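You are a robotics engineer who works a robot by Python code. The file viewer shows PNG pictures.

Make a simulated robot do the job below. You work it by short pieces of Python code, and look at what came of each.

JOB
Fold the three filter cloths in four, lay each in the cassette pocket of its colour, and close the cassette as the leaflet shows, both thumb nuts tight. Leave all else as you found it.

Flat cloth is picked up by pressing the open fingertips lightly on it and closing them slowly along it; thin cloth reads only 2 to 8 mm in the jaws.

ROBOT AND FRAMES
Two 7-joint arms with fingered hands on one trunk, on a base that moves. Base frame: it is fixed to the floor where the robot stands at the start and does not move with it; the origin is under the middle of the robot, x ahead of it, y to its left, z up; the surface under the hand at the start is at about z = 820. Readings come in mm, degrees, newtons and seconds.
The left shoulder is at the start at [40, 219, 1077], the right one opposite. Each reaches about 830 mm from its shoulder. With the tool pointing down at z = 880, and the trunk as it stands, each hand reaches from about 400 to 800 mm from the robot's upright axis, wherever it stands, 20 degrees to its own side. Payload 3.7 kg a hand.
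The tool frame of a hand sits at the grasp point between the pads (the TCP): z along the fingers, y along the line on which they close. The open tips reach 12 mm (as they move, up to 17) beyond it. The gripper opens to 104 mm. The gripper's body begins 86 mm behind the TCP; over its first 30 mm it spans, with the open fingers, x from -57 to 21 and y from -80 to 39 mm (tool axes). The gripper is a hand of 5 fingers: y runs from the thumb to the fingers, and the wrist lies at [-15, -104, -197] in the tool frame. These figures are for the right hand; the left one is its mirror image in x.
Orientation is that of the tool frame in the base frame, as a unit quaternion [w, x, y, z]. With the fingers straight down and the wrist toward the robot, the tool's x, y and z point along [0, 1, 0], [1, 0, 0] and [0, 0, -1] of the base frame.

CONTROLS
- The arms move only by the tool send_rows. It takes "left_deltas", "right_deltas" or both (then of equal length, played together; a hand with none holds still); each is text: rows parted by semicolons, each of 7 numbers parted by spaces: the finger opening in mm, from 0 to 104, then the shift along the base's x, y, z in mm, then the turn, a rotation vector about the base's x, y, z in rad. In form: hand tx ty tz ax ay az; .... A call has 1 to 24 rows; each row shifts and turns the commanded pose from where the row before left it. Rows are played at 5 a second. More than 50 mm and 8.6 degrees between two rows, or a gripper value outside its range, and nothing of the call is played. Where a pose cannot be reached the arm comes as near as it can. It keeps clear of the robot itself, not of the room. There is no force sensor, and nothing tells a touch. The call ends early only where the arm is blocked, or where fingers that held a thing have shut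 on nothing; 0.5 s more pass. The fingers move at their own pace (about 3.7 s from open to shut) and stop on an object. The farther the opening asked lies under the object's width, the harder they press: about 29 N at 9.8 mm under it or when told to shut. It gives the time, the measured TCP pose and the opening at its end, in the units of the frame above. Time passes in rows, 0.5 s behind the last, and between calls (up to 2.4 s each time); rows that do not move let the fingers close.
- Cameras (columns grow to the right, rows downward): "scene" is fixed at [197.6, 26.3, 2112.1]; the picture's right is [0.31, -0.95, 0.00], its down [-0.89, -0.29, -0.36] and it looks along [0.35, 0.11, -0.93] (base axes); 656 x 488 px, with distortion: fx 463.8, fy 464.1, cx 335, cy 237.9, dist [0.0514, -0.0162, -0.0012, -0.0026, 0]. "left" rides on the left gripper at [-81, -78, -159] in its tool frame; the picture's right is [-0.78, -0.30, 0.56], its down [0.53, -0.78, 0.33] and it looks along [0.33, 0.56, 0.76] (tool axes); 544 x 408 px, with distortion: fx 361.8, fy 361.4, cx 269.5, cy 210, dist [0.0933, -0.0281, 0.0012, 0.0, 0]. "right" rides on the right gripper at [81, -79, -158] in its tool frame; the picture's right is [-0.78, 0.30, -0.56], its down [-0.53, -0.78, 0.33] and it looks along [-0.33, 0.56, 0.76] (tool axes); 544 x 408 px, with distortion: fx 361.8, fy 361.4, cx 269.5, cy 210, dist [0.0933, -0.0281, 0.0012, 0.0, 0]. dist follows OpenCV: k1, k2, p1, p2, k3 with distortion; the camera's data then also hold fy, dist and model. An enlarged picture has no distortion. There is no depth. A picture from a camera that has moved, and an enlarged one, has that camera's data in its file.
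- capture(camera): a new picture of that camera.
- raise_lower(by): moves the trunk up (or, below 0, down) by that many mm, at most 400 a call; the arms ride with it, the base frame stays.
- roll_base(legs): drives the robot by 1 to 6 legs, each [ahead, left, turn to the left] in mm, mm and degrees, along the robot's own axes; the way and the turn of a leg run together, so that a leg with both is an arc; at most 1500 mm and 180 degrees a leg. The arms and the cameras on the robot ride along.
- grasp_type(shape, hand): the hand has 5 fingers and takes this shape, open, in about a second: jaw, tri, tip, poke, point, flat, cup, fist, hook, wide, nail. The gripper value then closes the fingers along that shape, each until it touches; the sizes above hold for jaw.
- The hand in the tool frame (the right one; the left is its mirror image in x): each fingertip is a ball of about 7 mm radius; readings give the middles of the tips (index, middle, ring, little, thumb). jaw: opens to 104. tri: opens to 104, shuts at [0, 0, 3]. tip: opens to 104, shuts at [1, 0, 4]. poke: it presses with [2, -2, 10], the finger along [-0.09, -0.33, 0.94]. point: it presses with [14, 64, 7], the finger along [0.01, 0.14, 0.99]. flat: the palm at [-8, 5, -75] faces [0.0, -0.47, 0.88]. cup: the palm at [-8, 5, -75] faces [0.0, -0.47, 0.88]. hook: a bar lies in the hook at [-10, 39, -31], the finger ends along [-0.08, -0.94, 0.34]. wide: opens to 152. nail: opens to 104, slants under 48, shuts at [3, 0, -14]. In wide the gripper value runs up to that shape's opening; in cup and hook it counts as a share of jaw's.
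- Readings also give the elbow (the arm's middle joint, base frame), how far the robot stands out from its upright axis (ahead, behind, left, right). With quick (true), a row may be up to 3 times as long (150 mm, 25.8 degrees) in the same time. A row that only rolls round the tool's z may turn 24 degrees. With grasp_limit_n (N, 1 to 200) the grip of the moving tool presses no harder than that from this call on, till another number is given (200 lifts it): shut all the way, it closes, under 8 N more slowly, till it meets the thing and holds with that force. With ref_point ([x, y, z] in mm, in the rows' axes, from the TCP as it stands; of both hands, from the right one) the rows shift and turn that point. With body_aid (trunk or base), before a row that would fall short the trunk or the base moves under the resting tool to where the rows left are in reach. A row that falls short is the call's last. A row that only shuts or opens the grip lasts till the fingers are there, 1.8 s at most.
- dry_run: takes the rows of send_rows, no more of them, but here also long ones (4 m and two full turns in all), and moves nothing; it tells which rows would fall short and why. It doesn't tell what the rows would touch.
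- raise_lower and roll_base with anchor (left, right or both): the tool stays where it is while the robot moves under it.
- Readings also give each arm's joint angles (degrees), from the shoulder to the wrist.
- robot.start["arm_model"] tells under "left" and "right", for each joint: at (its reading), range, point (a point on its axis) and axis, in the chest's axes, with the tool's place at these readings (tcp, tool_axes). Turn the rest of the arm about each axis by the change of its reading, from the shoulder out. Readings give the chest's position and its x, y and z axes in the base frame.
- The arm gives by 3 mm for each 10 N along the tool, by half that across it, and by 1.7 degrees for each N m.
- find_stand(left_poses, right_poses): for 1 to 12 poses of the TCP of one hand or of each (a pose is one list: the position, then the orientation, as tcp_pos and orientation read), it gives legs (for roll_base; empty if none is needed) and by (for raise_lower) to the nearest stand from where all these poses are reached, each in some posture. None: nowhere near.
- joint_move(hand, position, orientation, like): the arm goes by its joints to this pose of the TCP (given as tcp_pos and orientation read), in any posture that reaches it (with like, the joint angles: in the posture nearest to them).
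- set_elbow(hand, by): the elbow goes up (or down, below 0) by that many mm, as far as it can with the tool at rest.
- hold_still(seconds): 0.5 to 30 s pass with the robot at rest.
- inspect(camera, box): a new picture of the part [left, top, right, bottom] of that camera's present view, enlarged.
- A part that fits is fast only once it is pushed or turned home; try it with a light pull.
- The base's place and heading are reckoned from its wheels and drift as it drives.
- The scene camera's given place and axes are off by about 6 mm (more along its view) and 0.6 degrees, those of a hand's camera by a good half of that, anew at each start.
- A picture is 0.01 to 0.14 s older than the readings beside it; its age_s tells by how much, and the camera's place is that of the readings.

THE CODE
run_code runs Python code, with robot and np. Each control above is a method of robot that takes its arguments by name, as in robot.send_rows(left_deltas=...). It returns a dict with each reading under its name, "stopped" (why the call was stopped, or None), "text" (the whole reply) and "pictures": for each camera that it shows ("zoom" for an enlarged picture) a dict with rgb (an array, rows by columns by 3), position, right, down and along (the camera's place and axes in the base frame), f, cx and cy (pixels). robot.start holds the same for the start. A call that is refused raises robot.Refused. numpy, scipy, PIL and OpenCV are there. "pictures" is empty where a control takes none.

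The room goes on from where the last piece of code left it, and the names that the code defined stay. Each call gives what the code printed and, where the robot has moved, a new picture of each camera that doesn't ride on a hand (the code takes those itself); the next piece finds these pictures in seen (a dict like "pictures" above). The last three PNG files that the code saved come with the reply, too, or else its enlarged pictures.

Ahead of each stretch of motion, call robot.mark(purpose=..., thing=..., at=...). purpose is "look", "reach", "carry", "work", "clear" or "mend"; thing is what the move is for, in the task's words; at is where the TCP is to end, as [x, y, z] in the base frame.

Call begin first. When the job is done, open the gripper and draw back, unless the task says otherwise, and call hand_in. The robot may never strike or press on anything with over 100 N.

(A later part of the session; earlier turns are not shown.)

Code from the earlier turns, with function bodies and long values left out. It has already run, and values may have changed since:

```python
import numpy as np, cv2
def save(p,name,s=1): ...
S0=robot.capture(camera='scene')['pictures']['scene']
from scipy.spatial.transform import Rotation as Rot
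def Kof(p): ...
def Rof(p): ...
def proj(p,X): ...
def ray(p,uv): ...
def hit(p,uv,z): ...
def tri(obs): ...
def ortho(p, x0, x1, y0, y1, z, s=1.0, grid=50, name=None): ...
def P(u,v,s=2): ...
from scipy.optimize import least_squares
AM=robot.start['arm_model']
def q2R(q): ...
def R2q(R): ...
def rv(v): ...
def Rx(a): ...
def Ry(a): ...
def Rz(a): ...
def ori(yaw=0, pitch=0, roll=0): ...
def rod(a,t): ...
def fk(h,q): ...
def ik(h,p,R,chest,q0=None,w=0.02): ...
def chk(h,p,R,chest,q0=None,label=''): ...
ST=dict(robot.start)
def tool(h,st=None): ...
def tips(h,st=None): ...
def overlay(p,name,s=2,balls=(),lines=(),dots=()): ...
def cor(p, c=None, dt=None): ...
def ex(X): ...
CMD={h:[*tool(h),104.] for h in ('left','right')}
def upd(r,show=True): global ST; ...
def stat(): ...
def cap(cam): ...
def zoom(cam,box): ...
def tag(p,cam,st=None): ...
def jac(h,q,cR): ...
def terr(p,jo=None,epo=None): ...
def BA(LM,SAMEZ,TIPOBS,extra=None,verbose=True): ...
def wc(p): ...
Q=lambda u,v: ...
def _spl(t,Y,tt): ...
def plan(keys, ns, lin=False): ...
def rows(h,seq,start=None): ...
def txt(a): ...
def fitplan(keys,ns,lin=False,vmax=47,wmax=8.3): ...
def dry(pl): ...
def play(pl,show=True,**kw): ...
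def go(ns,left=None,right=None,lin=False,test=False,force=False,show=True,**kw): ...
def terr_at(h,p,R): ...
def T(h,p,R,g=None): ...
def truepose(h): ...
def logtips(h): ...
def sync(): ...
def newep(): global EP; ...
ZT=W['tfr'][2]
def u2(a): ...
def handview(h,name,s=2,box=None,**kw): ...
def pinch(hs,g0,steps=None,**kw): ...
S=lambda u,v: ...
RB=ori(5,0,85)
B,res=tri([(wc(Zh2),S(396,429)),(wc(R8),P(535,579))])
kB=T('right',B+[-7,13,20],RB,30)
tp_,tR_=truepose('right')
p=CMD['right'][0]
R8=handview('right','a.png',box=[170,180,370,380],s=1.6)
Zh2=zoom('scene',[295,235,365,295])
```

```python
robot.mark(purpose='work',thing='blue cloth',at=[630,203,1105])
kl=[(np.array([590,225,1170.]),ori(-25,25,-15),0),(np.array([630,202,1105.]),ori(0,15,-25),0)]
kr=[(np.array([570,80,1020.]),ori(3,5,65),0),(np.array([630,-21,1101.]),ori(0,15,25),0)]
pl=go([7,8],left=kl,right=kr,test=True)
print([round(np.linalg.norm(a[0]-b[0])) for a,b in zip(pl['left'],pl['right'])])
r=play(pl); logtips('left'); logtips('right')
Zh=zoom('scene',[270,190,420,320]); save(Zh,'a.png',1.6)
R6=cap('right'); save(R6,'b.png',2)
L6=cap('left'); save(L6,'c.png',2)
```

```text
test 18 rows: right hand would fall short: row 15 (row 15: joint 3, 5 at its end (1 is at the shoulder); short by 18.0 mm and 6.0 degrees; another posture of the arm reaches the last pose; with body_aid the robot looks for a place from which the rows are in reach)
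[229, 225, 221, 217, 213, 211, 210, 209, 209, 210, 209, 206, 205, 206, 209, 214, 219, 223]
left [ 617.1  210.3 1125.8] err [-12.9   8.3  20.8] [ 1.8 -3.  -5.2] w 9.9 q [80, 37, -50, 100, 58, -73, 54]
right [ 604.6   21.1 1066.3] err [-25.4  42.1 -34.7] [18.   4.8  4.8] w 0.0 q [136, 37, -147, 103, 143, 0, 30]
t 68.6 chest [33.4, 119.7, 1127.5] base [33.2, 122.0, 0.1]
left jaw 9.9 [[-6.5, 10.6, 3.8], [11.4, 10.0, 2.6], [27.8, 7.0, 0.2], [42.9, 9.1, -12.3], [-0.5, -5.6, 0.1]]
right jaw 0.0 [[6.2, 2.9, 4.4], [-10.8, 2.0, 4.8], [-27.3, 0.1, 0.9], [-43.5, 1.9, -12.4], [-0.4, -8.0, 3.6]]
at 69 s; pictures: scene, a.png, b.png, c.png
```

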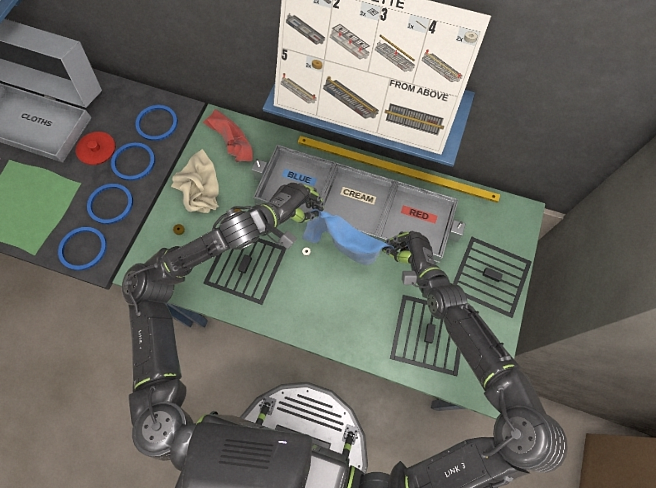

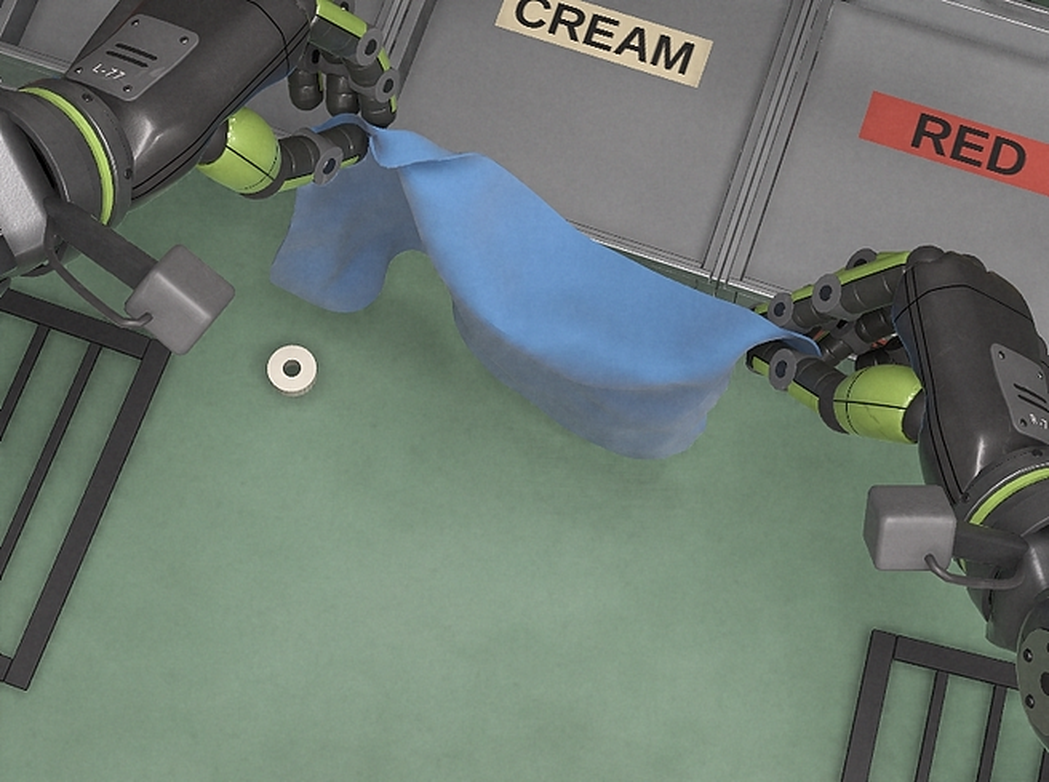

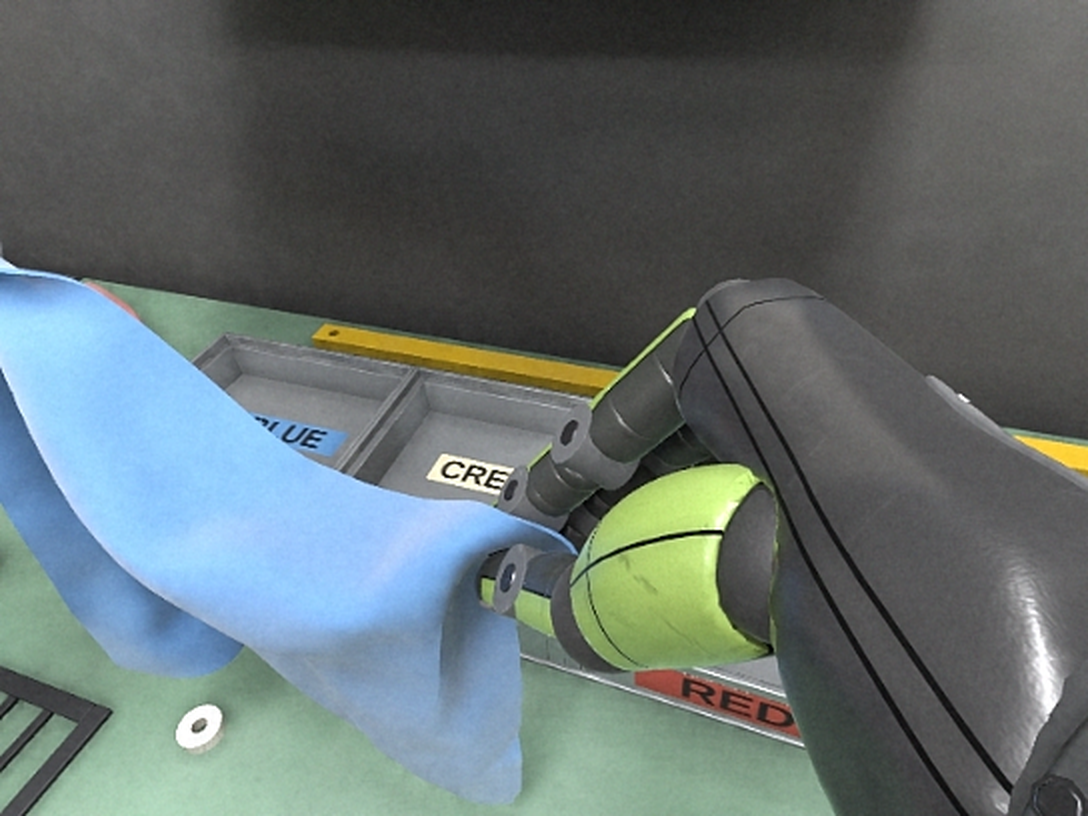

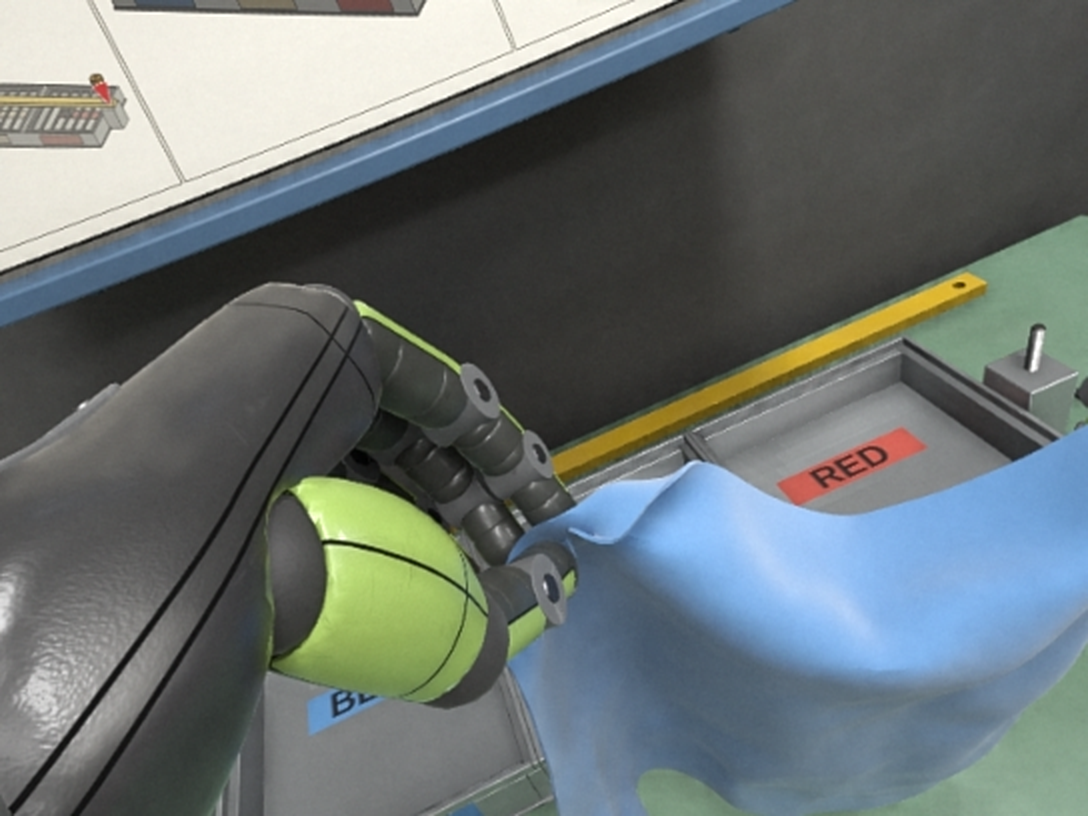

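```python
print(r['text'][:400]); sync()
def swivel(h,p,R,zs,q0):
    ch=np.array(ST['chest position']); m=AM[h]; out=[]
    for z in zs:
        def f(q):
            t,Rr,J=fk(h,q); return np.r_[t+ch-p,Rot.from_matrix(Rr@R.T).as_rotvec()*300,J[3][2]+ch[2]-z]
        s=least_squares(f,q0); q0=s.x; print(z,s.x.round(0),round(s.cost,1))
print(ST['right_elbow'])
swivel('right',*tool('right'),np.arange(ST['right_elbow'][2],950,-30),np.array(ST['right_joint angles']))
```

```text
clock: 68.6
left_tcp_pos: [617.1, 210.3, 1125.8]
left_orientation: [0.245, 0.739, 0.626, -0.044]
left_grip_width: 9.9
left_shape: jaw
left_fingertips: [[-6.5, 10.6, 3.8], [11.4, 10.0, 2.6], [27.8, 7.0, 0.2], [42.9, 9.1, -12.3], [-0.5, -5.6, 0.1]]
left_joint angles: [80.3, 36.7, -50.1, 100.2, 58.3, -72.6, 53.7]
left_elbow: [334.1, 516.0, 1096.0]
right_tcp_pos: [604.6, 21.1, 1066.3]
right_orientatio
[261.1, -281.1, 1306.0]
1306.0 [ 136.   36. -147.  103.  118.    0.   55.] 0.0
1276.0 [ 131.   42. -137.  103.   86.   -8.   82.] 0.0
1246.0 [ 124.   46. -127.  103.   84.  -15.   79.] 0.0
1216.0 [ 116.   50. -116.  103.   82.  -21.   76.] 0.0
1186.0 [ 107.   52. -104.  103.   79.  -27.   74.] 0.0
1156.0 [ 98.  52. -91. 103.  77. -34.  71.] 0.0
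1126.0 [ 88.  52. -79. 103.  75. -40.  68.] 0.0
1096.0 [ 80.  50. -67. 103.  72. -46.  66.] 0.0
1066.0 [ 71.  47. -55. 103.  69. -52.  63.] 0.0
1036.0 [ 64.  43. -44. 103.  66. -58.  60.] 0.0
1006.0 [ 58.  37. -34. 103.  62. -65.  56.] 0.0
976.0 [ 53.  30. -24. 103.  57. -73.  51.] 0.0
at 69 s; pictures: none, as the robot has not moved
```

```python
robot.mark(purpose='mend',thing='blue cloth',at=ST['right_tcp_pos'])
r=robot.set_elbow(hand='right',by=-220); upd(r); print(r['text'][:200], ST['right_elbow']); sync()
def play(pl,show=True,**kw):
    n=len(next(iter(pl.values()))); k=int(np.ceil(n/24)); e=np.linspace(0,n,k+1).round().astype(int)
    for a,b in zip(e[:-1],e[1:]):
        r=robot.send_rows(**{h+'_deltas':txt(rows(h,pl[h][a:b])) for h in pl},**kw)
        for h in pl: CMD[h]=list(pl[h][b-1])
        upd(r,False)
        extra=[l for l in r['text'].split('\n') if not any(l.startswith(x) for x in ('clock','left_','right_','trunk tr','robot x','stands','chest'))]
        if extra: print('MSG',extra)
        off=max(np.linalg.norm(tool(h)[0]-CMD[h][0]) for h in pl)
        if r.get('stopped') or off>12:
            for h in pl: CMD[h][:2]=tool(h)
            stat(); raise Exception('stopped or short, off %.1f'%off)
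    if show: stat()
    return r
```

```text
left [ 617.4  210.5 1126.1] err [0.3 0.2 0.3] [0. 0. 0.] w 9.9 q [80, 37, -50, 100, 58, -72, 54]
right [ 605.4   20.9 1066.1] err [ 0.8 -0.2 -0.2] [ 0.1 -0.2  0.2] w 0.0 q [82, 51, -71, 103, 73, -43, 66]
t 72.4 chest [33.5, 119.5, 1130.1] base [33.2, 122.0, 0.1]
clock: 72.4
left_tcp_pos: [617.4, 210.5, 1126.1]
left_orientation: [0.245, 0.739, 0.626, -0.044]
left_grip_width: 9.9
left_shape: jaw
left_fingertips: [[-6.5, 10.6, 3.8], [11.4, 10.0, 2.6], [27.8, 7.0 [283.0, -335.1, 1109.1]
at 72 s; pictures: scene
```

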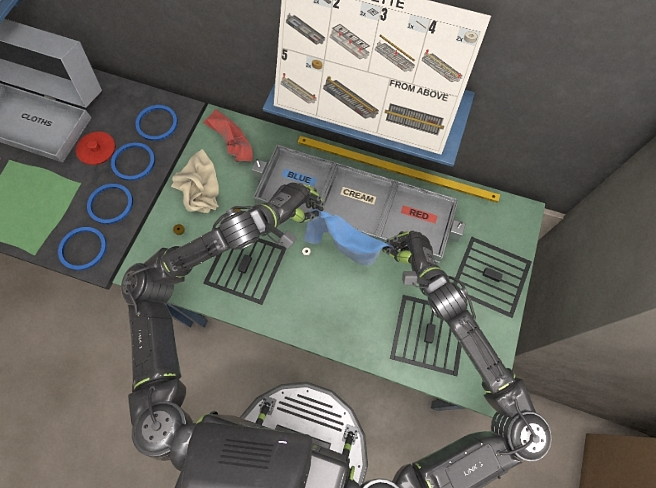

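```python
robot.mark(purpose='work',thing='blue cloth',at=[640,205,1100])
r=go([7],left=[(np.array([640,206,1100.]),ori(0,15,-35),0)],right=[(np.array([642,-24,1097.]),ori(0,15,22),0)]); logtips('left'); logtips('right')
Zh=zoom('scene',[280,190,420,300]); save(Zh,'a.png',1.6)
R6=cap('right'); save(R6,'b.png',2)
L6=cap('left'); save(L6,'c.png',2)
```

```text
MSG ["left joints allow a turn about the tool's z of: [120.0, -130.0]", "right joints allow a turn about the tool's z of: [130.0, -110.0]"]
left [ 640.2  206.2 1099.8] err [ 0.2  0.2 -0.2] [ 0.   0.3 -0.3] w 9.9 q [73, 36, -48, 96, 59, -64, 58]
right [ 641.7  -23.7 1097.4] err [-0.3  0.3  0.4] [ 0.   0.1 -0.4] w 0.0 q [94, 46, -74, 97, 66, -60, 60]
t 74.7 chest [33.7, 119.7, 1130.0] base [33.2, 122.0, 0.1]
left jaw 9.9 [[-6.5, 10.6, 3.8], [11.4, 10.0, 2.6], [27.8, 7.0, 0.2], [42.9, 9.1, -12.3], [-0.5, -5.6, 0.1]]
right jaw 0.0 [[6.2, 2.9, 4.4], [-10.8, 2.0, 4.8], [-27.3, 0.1, 0.9], [-43.5, 1.9, -12.4], [-0.4, -8.0, 3.6]]
at 76 s; pictures: scene, a.png, b.png, c.png
```

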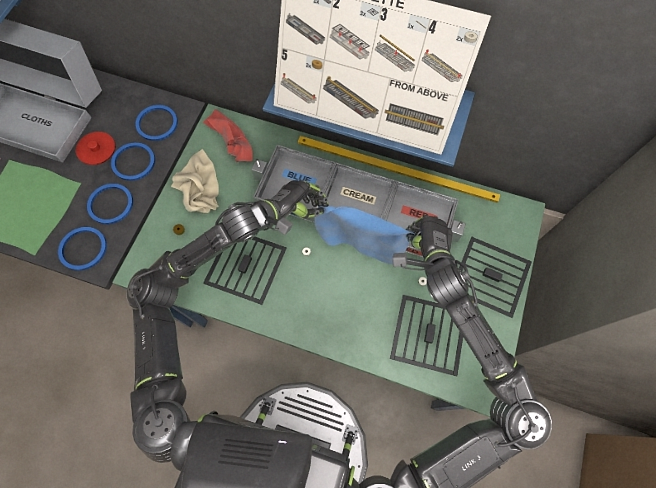

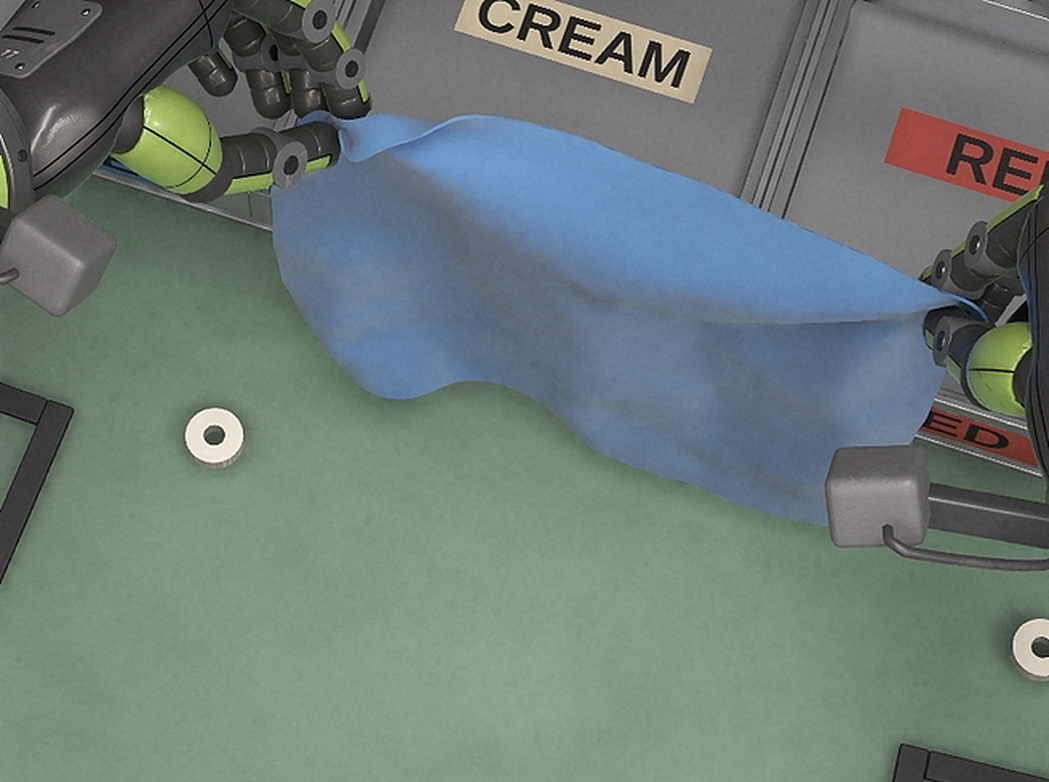

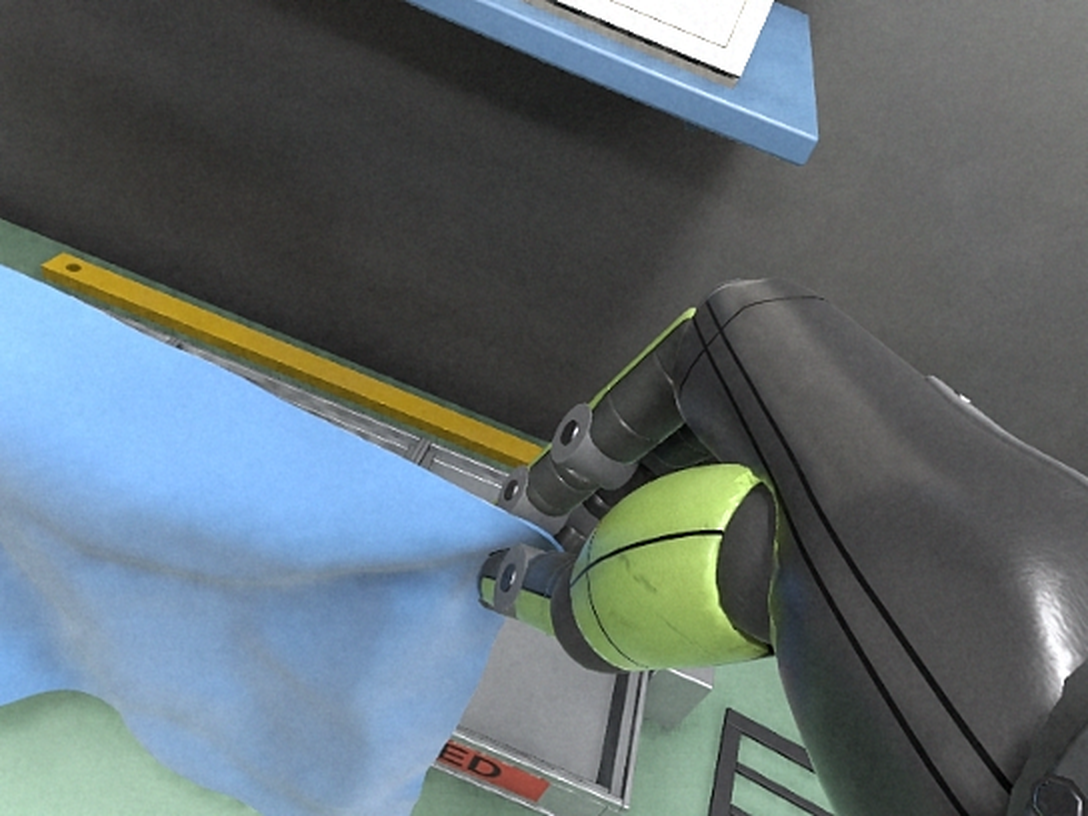

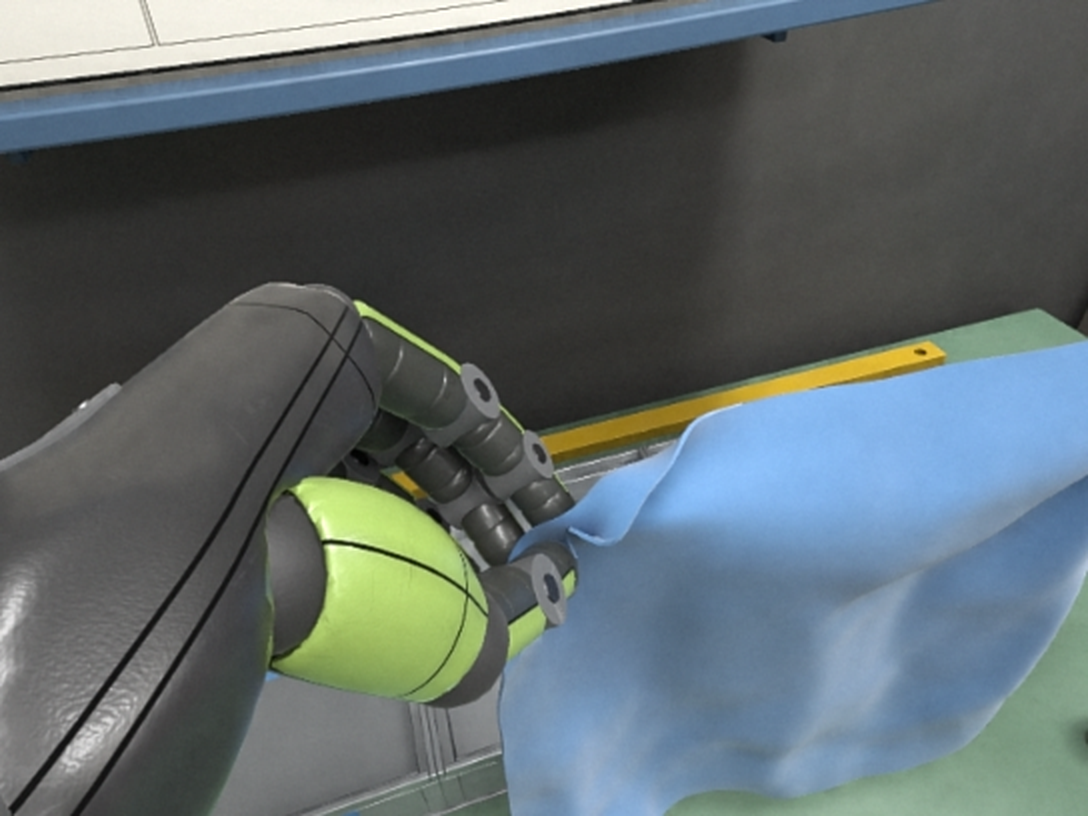

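```python
print(tri([(wc(Zh),S(480,380)),(wc(L6),P(700,790)),(wc(R6),P(75,690))]))
print(tri([(wc(Zh),S(600,452)),(wc(L6),P(800,797)),(wc(R6),P(150,750))]))
print('Btip',tri([(wc(Zh),S(987,320)),(wc(R6),P(575,555))]))
print(truepose('left')[0],truepose('right')[0])
kl=[(np.array([662,206,1066.]),ori(0,15,-35),0),(np.array([560,206,975.]),ori(0,15,-35),0),(np.array([450,206,895.]),ori(0,15,-33),0)]
kr=[(np.array([664,-27,1062.]),ori(0,15,22),0),(np.array([562,-27,971.]),ori(0,15,22),0),(np.array([452,-27,891.]),ori(0,15,22),0)]
pl=go([3,8,9],left=kl,right=kr,test=True)
```

```text
(array([647. , 140.7, 883.3]), array([6.4, 3.4, 3.3]))
(array([634.1,  93.5, 878. ]), array([4.2, 0.6, 3.9]))
Btip (array([ 626.5,  -28.9, 1120.9]), array([0.1, 0.1]))
[ 637.80332929  203.74538701 1099.38706315] [ 638.65999321  -18.80322694 1101.12368847]
test 20 rows: every row is in reach
at 78 s; pictures: scene
```

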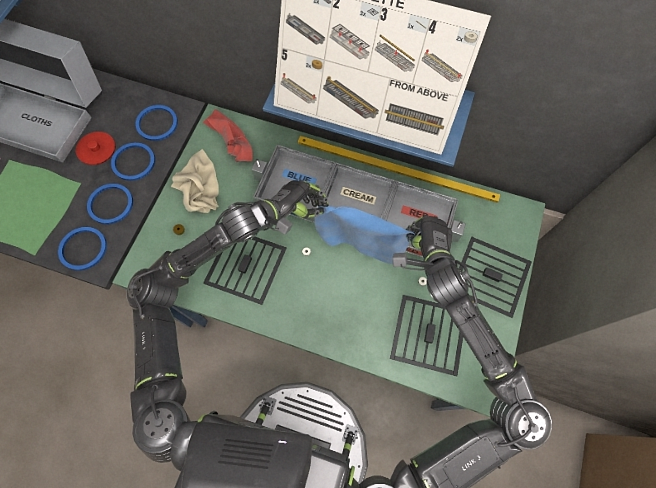

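```python
robot.mark(purpose='work',thing='blue cloth',at=[440,206,868])
kl=[(np.array([668,206,1056.]),ori(0,15,-35),0),(np.array([570,206,972.]),ori(0,15,-35),0),(np.array([440,206,870.]),ori(0,15,-33),0)]
kr=[(np.array([670,-26,1052.]),ori(0,15,22),0),(np.array([572,-26,968.]),ori(0,15,22),0),(np.array([442,-26,866.]),ori(0,15,22),0)]
r=go([4,8,10],left=kl,right=kr); logtips('left'); logtips('right')
def top(name,x0=380,x1=720,y0=-90,y1=290,z=None,s=2.6,grid=20):
    z=ZT+2 if z is None else z
    uv=proj(wc(S0),np.array([[x,y,z] for x in (x0,x1) for y in (y0,y1)])); a=uv.min(0); b=uv.max(0)
    p=zoom('scene',[max(a[0],0),max(a[1],0),min(b[0],656),min(b[1],488)]); ortho(wc(p),x0,x1,y0,y1,z,s,grid=grid,name=name); return p
Zt=top('a.png')
R6=cap('right'); save(R6,'b.png',2)
L6=cap('left'); save(L6,'c.png',2)
```

```text
MSG ["left joints allow a turn about the tool's z of: [330.0, -100.0]", "right joints allow a turn about the tool's z of: [90.0, -60.0]"]
left [438.8 204.9 870.8] err [-1.2 -1.1  0.8] [-0.1 -0.  -0.1] w 9.9 q [25, 54, -50, 137, 13, -53, 84]
right [441.2 -26.5 866.3] err [-0.8 -0.5  0.3] [-0.   0.  -0.1] w 0.0 q [58, 67, -85, 139, 10, -55, 98]
t 82.5 chest [31.6, 119.7, 1128.3] base [33.2, 122.0, 0.1]
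left jaw 9.9 [[-6.4, 9.8, 2.2], [11.4, 10.0, 2.6], [27.8, 7.0, 0.2], [42.9, 9.1, -12.3], [-0.5, -5.6, 0.1]]
right jaw 0.0 [[6.2, 2.9, 4.4], [-10.8, 2.0, 4.8], [-27.3, 0.1, 0.9], [-43.5, 1.9, -12.4], [-0.4, -8.0, 3.6]]
at 83 s; pictures: scene, a.png, b.png, c.png
```

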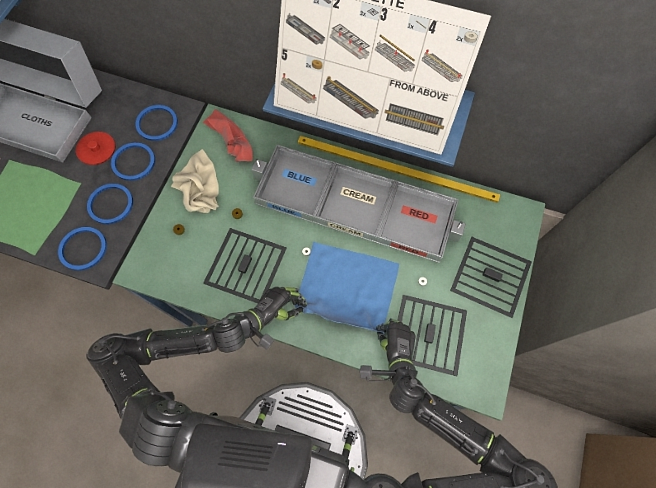

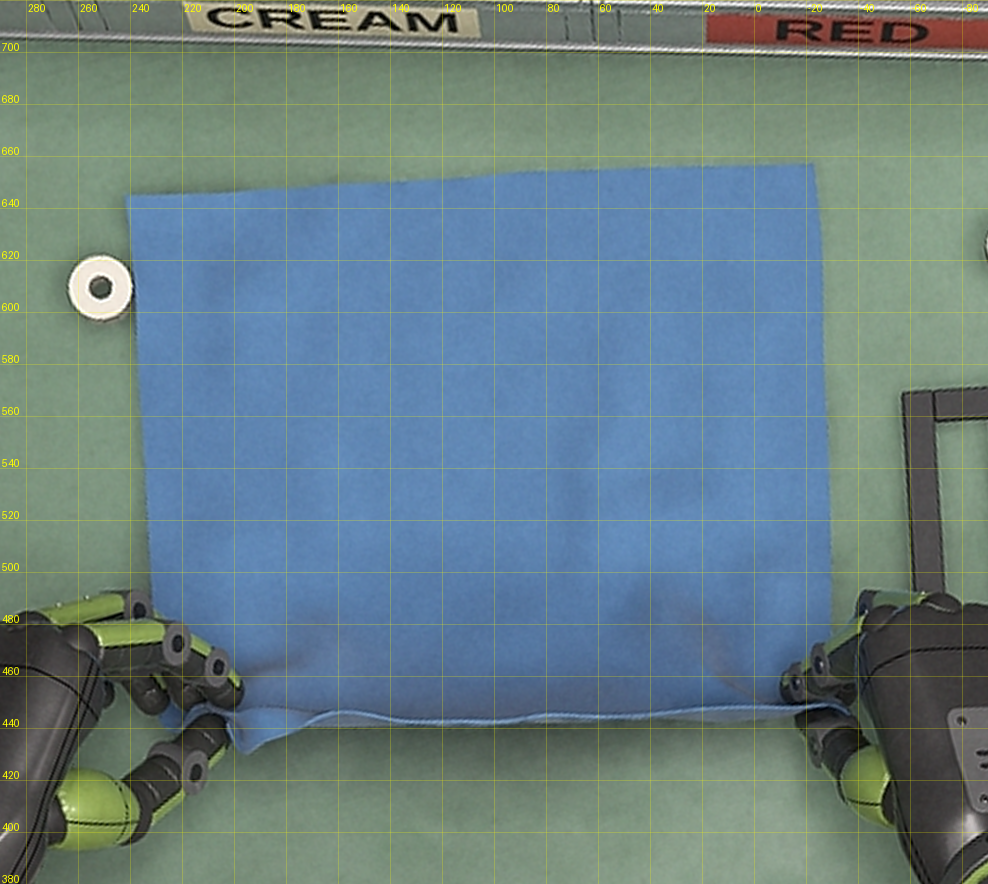

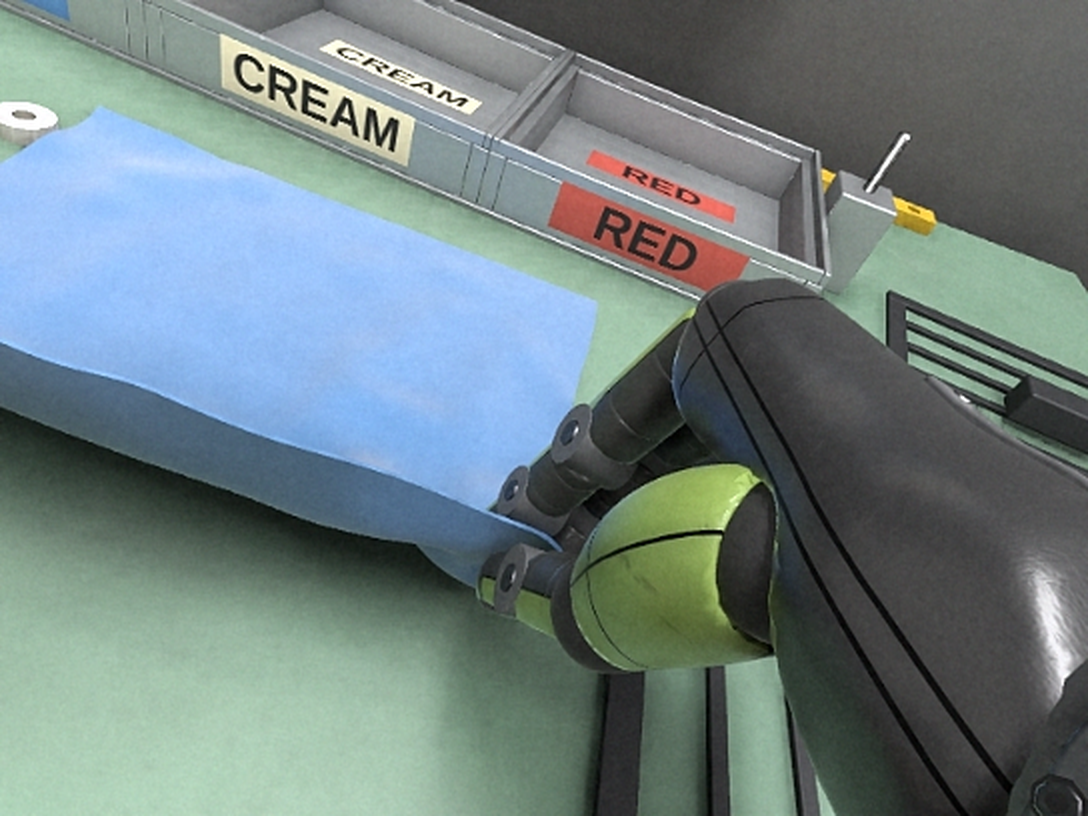

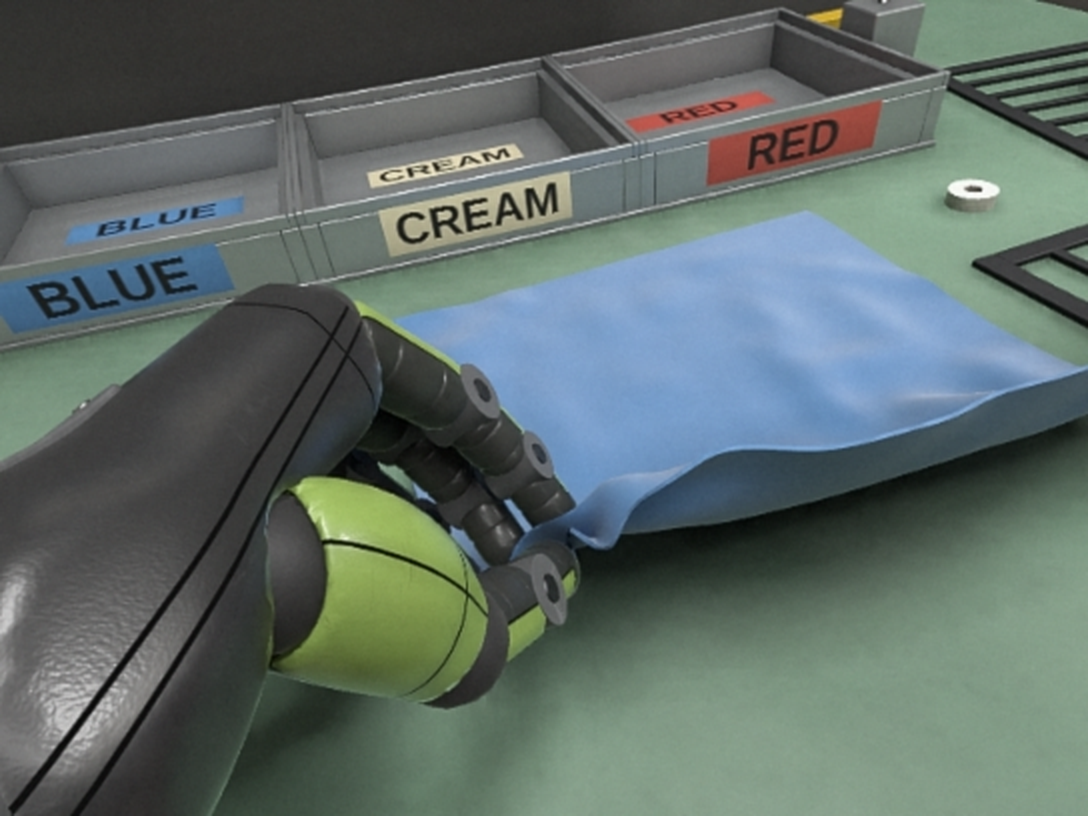

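```python
def tipsz(h,k,tp=None):
    t=np.array(ST[h+'_fingertips'] if tp is None else tp); return (t@k[1].T+k[0]).round(0)
fl=T('left',[617,210.5,845],ori(2,-25,-20),0); fr=T('right',[632.5,-13,845],ori(2,-25,15),0)
print(fl[0],fr[0]); print(tipsz('left',fl)); print(tipsz('right',fr))
robot.mark(purpose='work',thing='blue cloth first fold',at=fl[0].round().tolist())
kl=[(np.array([520,209,900.]),ori(1,-3,-28),0),(fl[0]+[-30,0,25],ori(2,-20,-22),0),fl]
kr=[(np.array([530,-22,897.]),ori(1,-3,20),0),(fr[0]+[-30,0,25],ori(2,-20,16),0),fr]
r=go([6,6,4],left=kl,right=kr); logtips('left'); logtips('right')
Zt=top('a.png',x0=440)
R6=cap('right'); save(R6,'b.png',2)
L6=cap('left'); save(L6,'c.png',2)
```

```text
[619.3943372  212.88964478 845.24522528] [633.95035606 -18.82679114 841.62315697]
[[629. 206. 841.]
 [625. 223. 835.]
 [621. 239. 834.]
 [625. 258. 839.]
 [614. 212. 848.]]
[[635. -12. 838.]
 [633. -28. 834.]
 [631. -45. 835.]
 [637. -64. 842.]
 [625. -19. 842.]]
MSG ["left joints allow a turn about the tool's z of: [70.0, -60.0]", "right joints allow a turn about the tool's z of: [60.0, -50.0]"]
left [618.7 212.1 845.7] err [-0.7 -0.8  0.5] [-0.1  0.1 -0.2] w 9.6 q [65, 23, -57, 68, 64, -80, 48]
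right [634.  -19.  842.2] err [ 0.  -0.2  0.6] [-0.4 -0.1  0. ] w 0.0 q [80, 26, -83, 59, 84, -71, 38]
t 87.1 chest [34.6, 119.6, 1127.1] base [33.2, 122.0, 0.1]
left jaw 9.6 [[-6.4, 9.8, 2.2], [11.4, 10.0, 2.6], [27.8, 7.0, 0.2], [42.9, 9.1, -12.3], [-0.4, -4.5, 0.9]]
right jaw 0.0 [[6.2, 2.9, 4.4], [-10.7, 1.6, 5.3], [-27.3, 0.1, 0.9], [-43.5, 1.9, -12.4], [-1.4, -6.4, 3.8]]
at 88 s; pictures: scene, a.png, b.png, c.png
```

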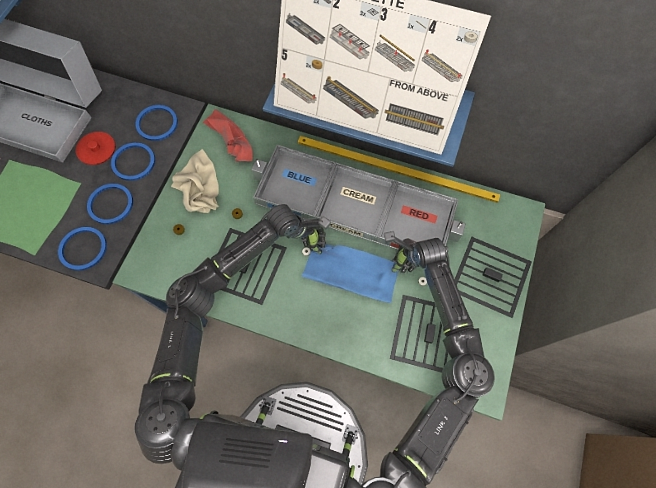

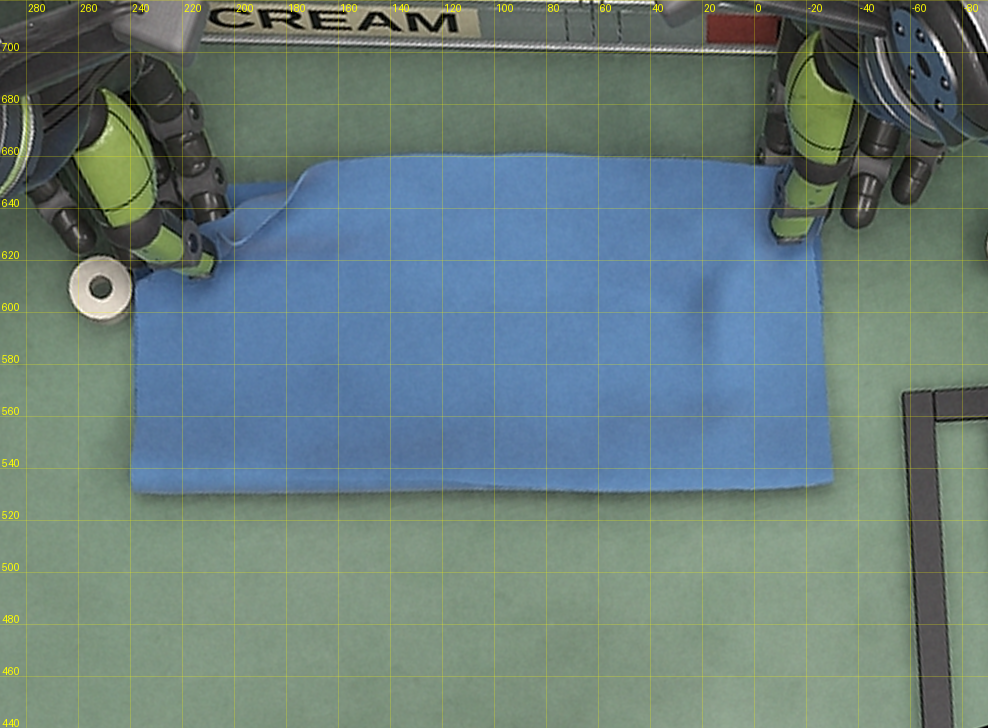

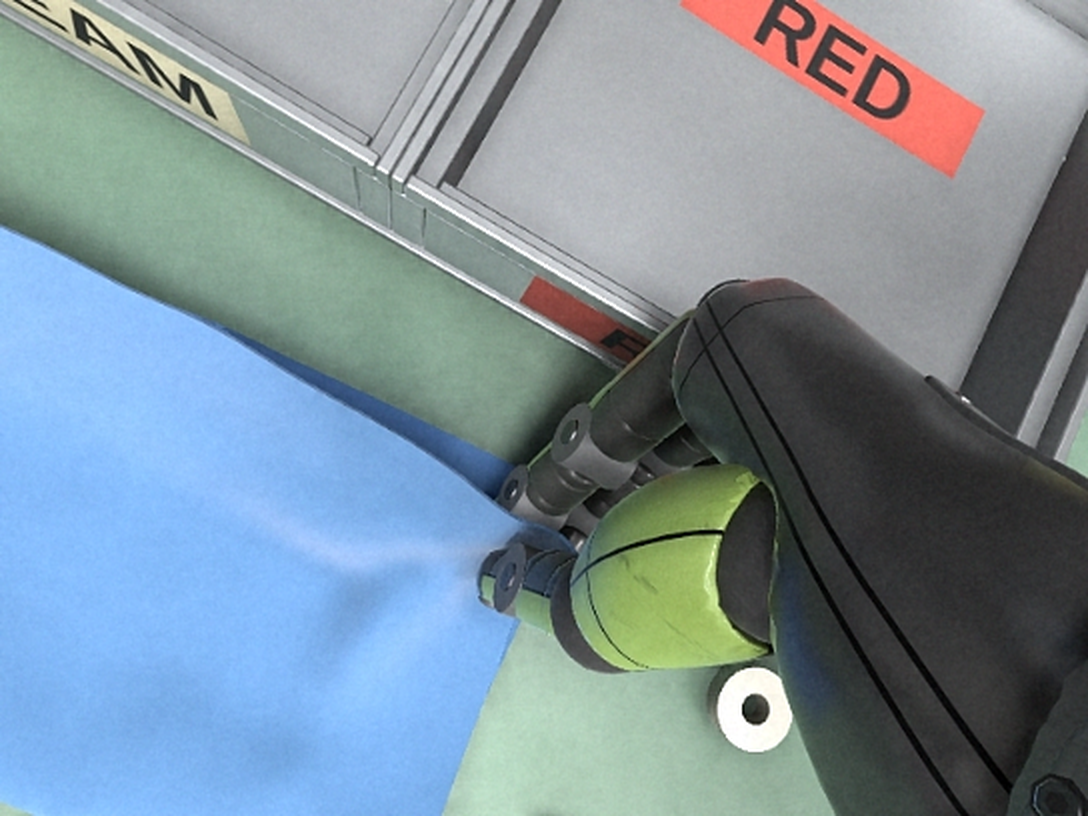

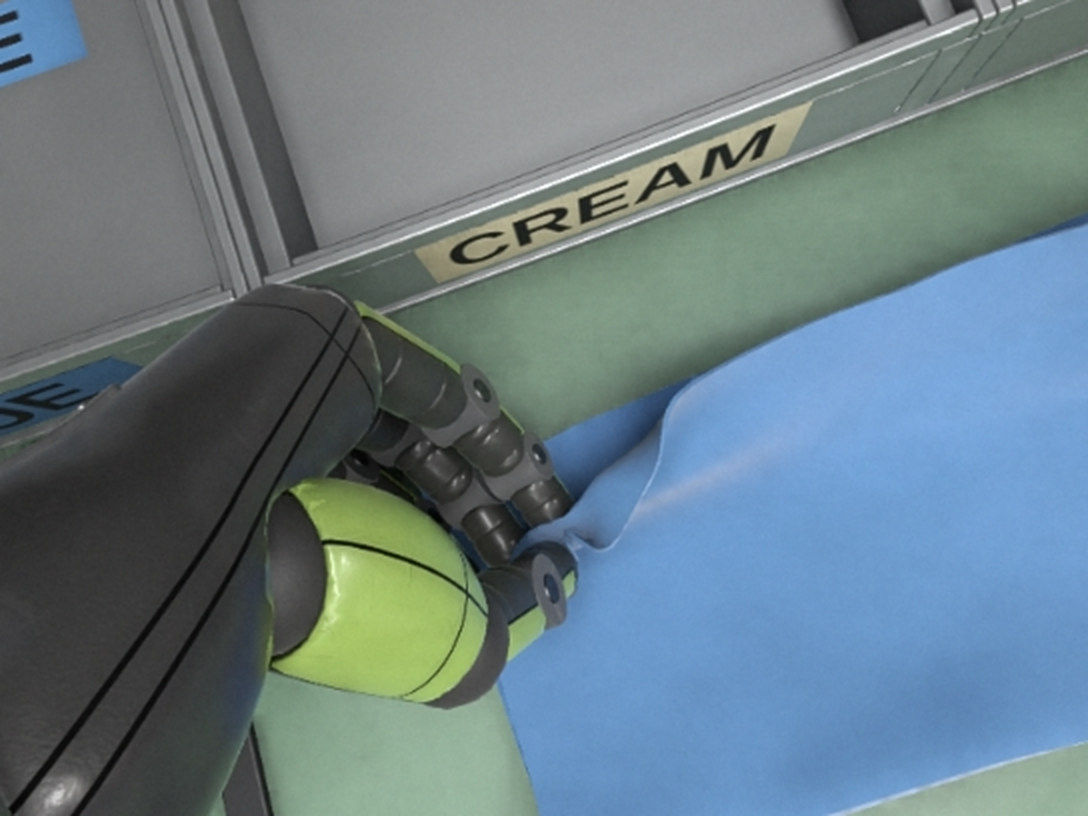

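```python
r=go([4],left=[(CMD['left'][0]+[-18,-3,2],None,0)],right=[(CMD['right'][0]+[-4,-2,0],None,0)])
Zt=top('a.png',x0=480,s=3)
L6=cap('left'); save(L6,'c.png',2)
```

```text
MSG ["left joints allow a turn about the tool's z of: [80.0, -70.0]", "right joints allow a turn about the tool's z of: [60.0, -50.0]"]
left [601.1 210.  847.1] err [-0.3  0.1 -0.1] [-0.1  0.   0. ] w 9.6 q [63, 25, -57, 74, 64, -81, 51]
right [630.2 -21.  841.4] err [ 0.2 -0.2 -0.2] [-0.4 -0.2  0. ] w 0.0 q [79, 27, -83, 60, 84, -70, 38]
t 91.4 chest [34.4, 119.6, 1127.1] base [33.2, 122.0, 0.1]
at 92 s; pictures: scene, a.png, c.png
```

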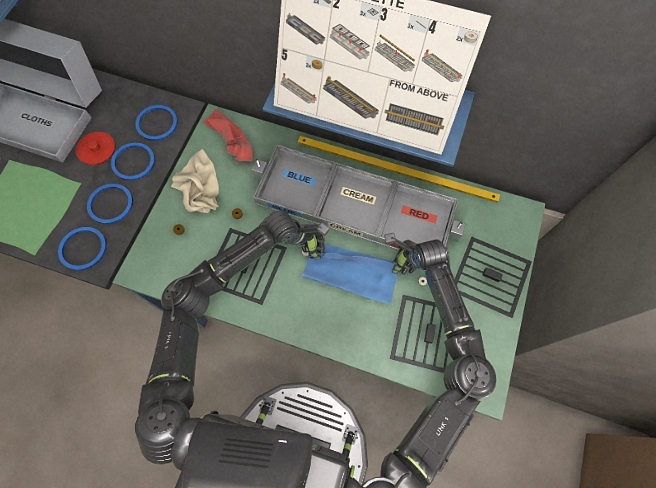

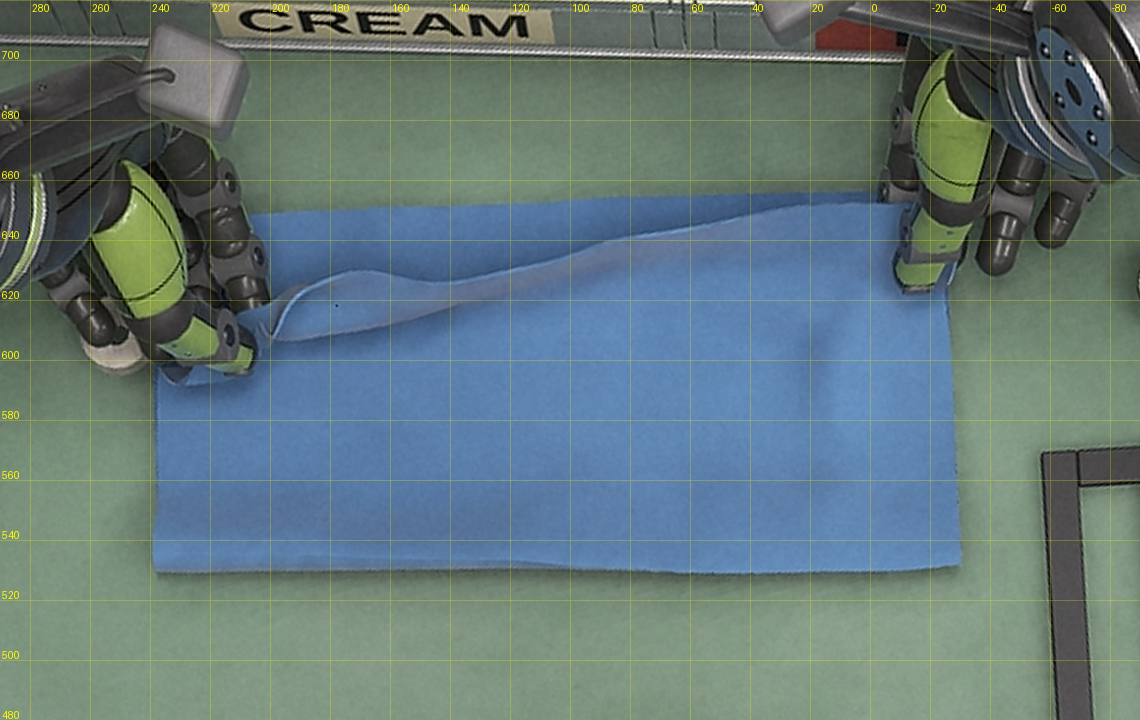

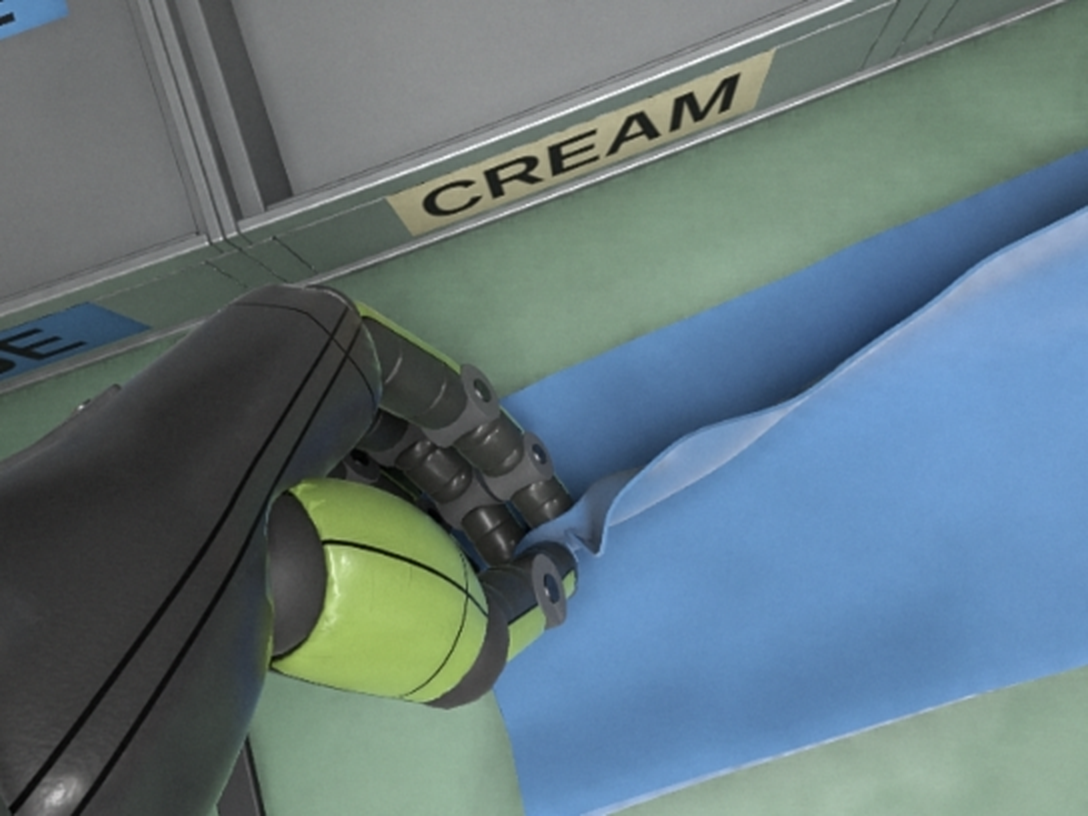

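```python
robot.mark(purpose='mend',thing='blue cloth first fold',at=[603,212,848])
pr=CMD['right'][0].copy()
r=go([4,3,5],left=[(np.array([565,210,893.]),None,0),(np.array([535,208,912.]),None,0),(np.array([602,211,849.]),None,0)],
  right=[(pr+[-15,2,22],None,0),(pr+[-45,1,48],None,0),(pr+[1,-1,0],None,0)])
Zt=top('a.png',x0=480,s=3)
L6=cap('left'); save(L6,'c.png',2)
```

```text
MSG ["left joints allow a turn about the tool's z of: [80.0, -70.0]", "right joints allow a turn about the tool's z of: [60.0, -60.0]"]
left [601.7 210.8 849.4] err [-0.3 -0.2  0.4] [-0.1  0.2 -0.2] w 9.6 q [64, 25, -56, 73, 64, -82, 51]
right [629.4 -21.7 842.1] err [-1.6  0.1  0.5] [-0.3  0.2  0.1] w 0.0 q [79, 27, -83, 60, 84, -70, 38]
t 94.8 chest [34.5, 119.5, 1128.4] base [33.2, 122.0, 0.1]
at 95 s; pictures: scene, a.png, c.png
```

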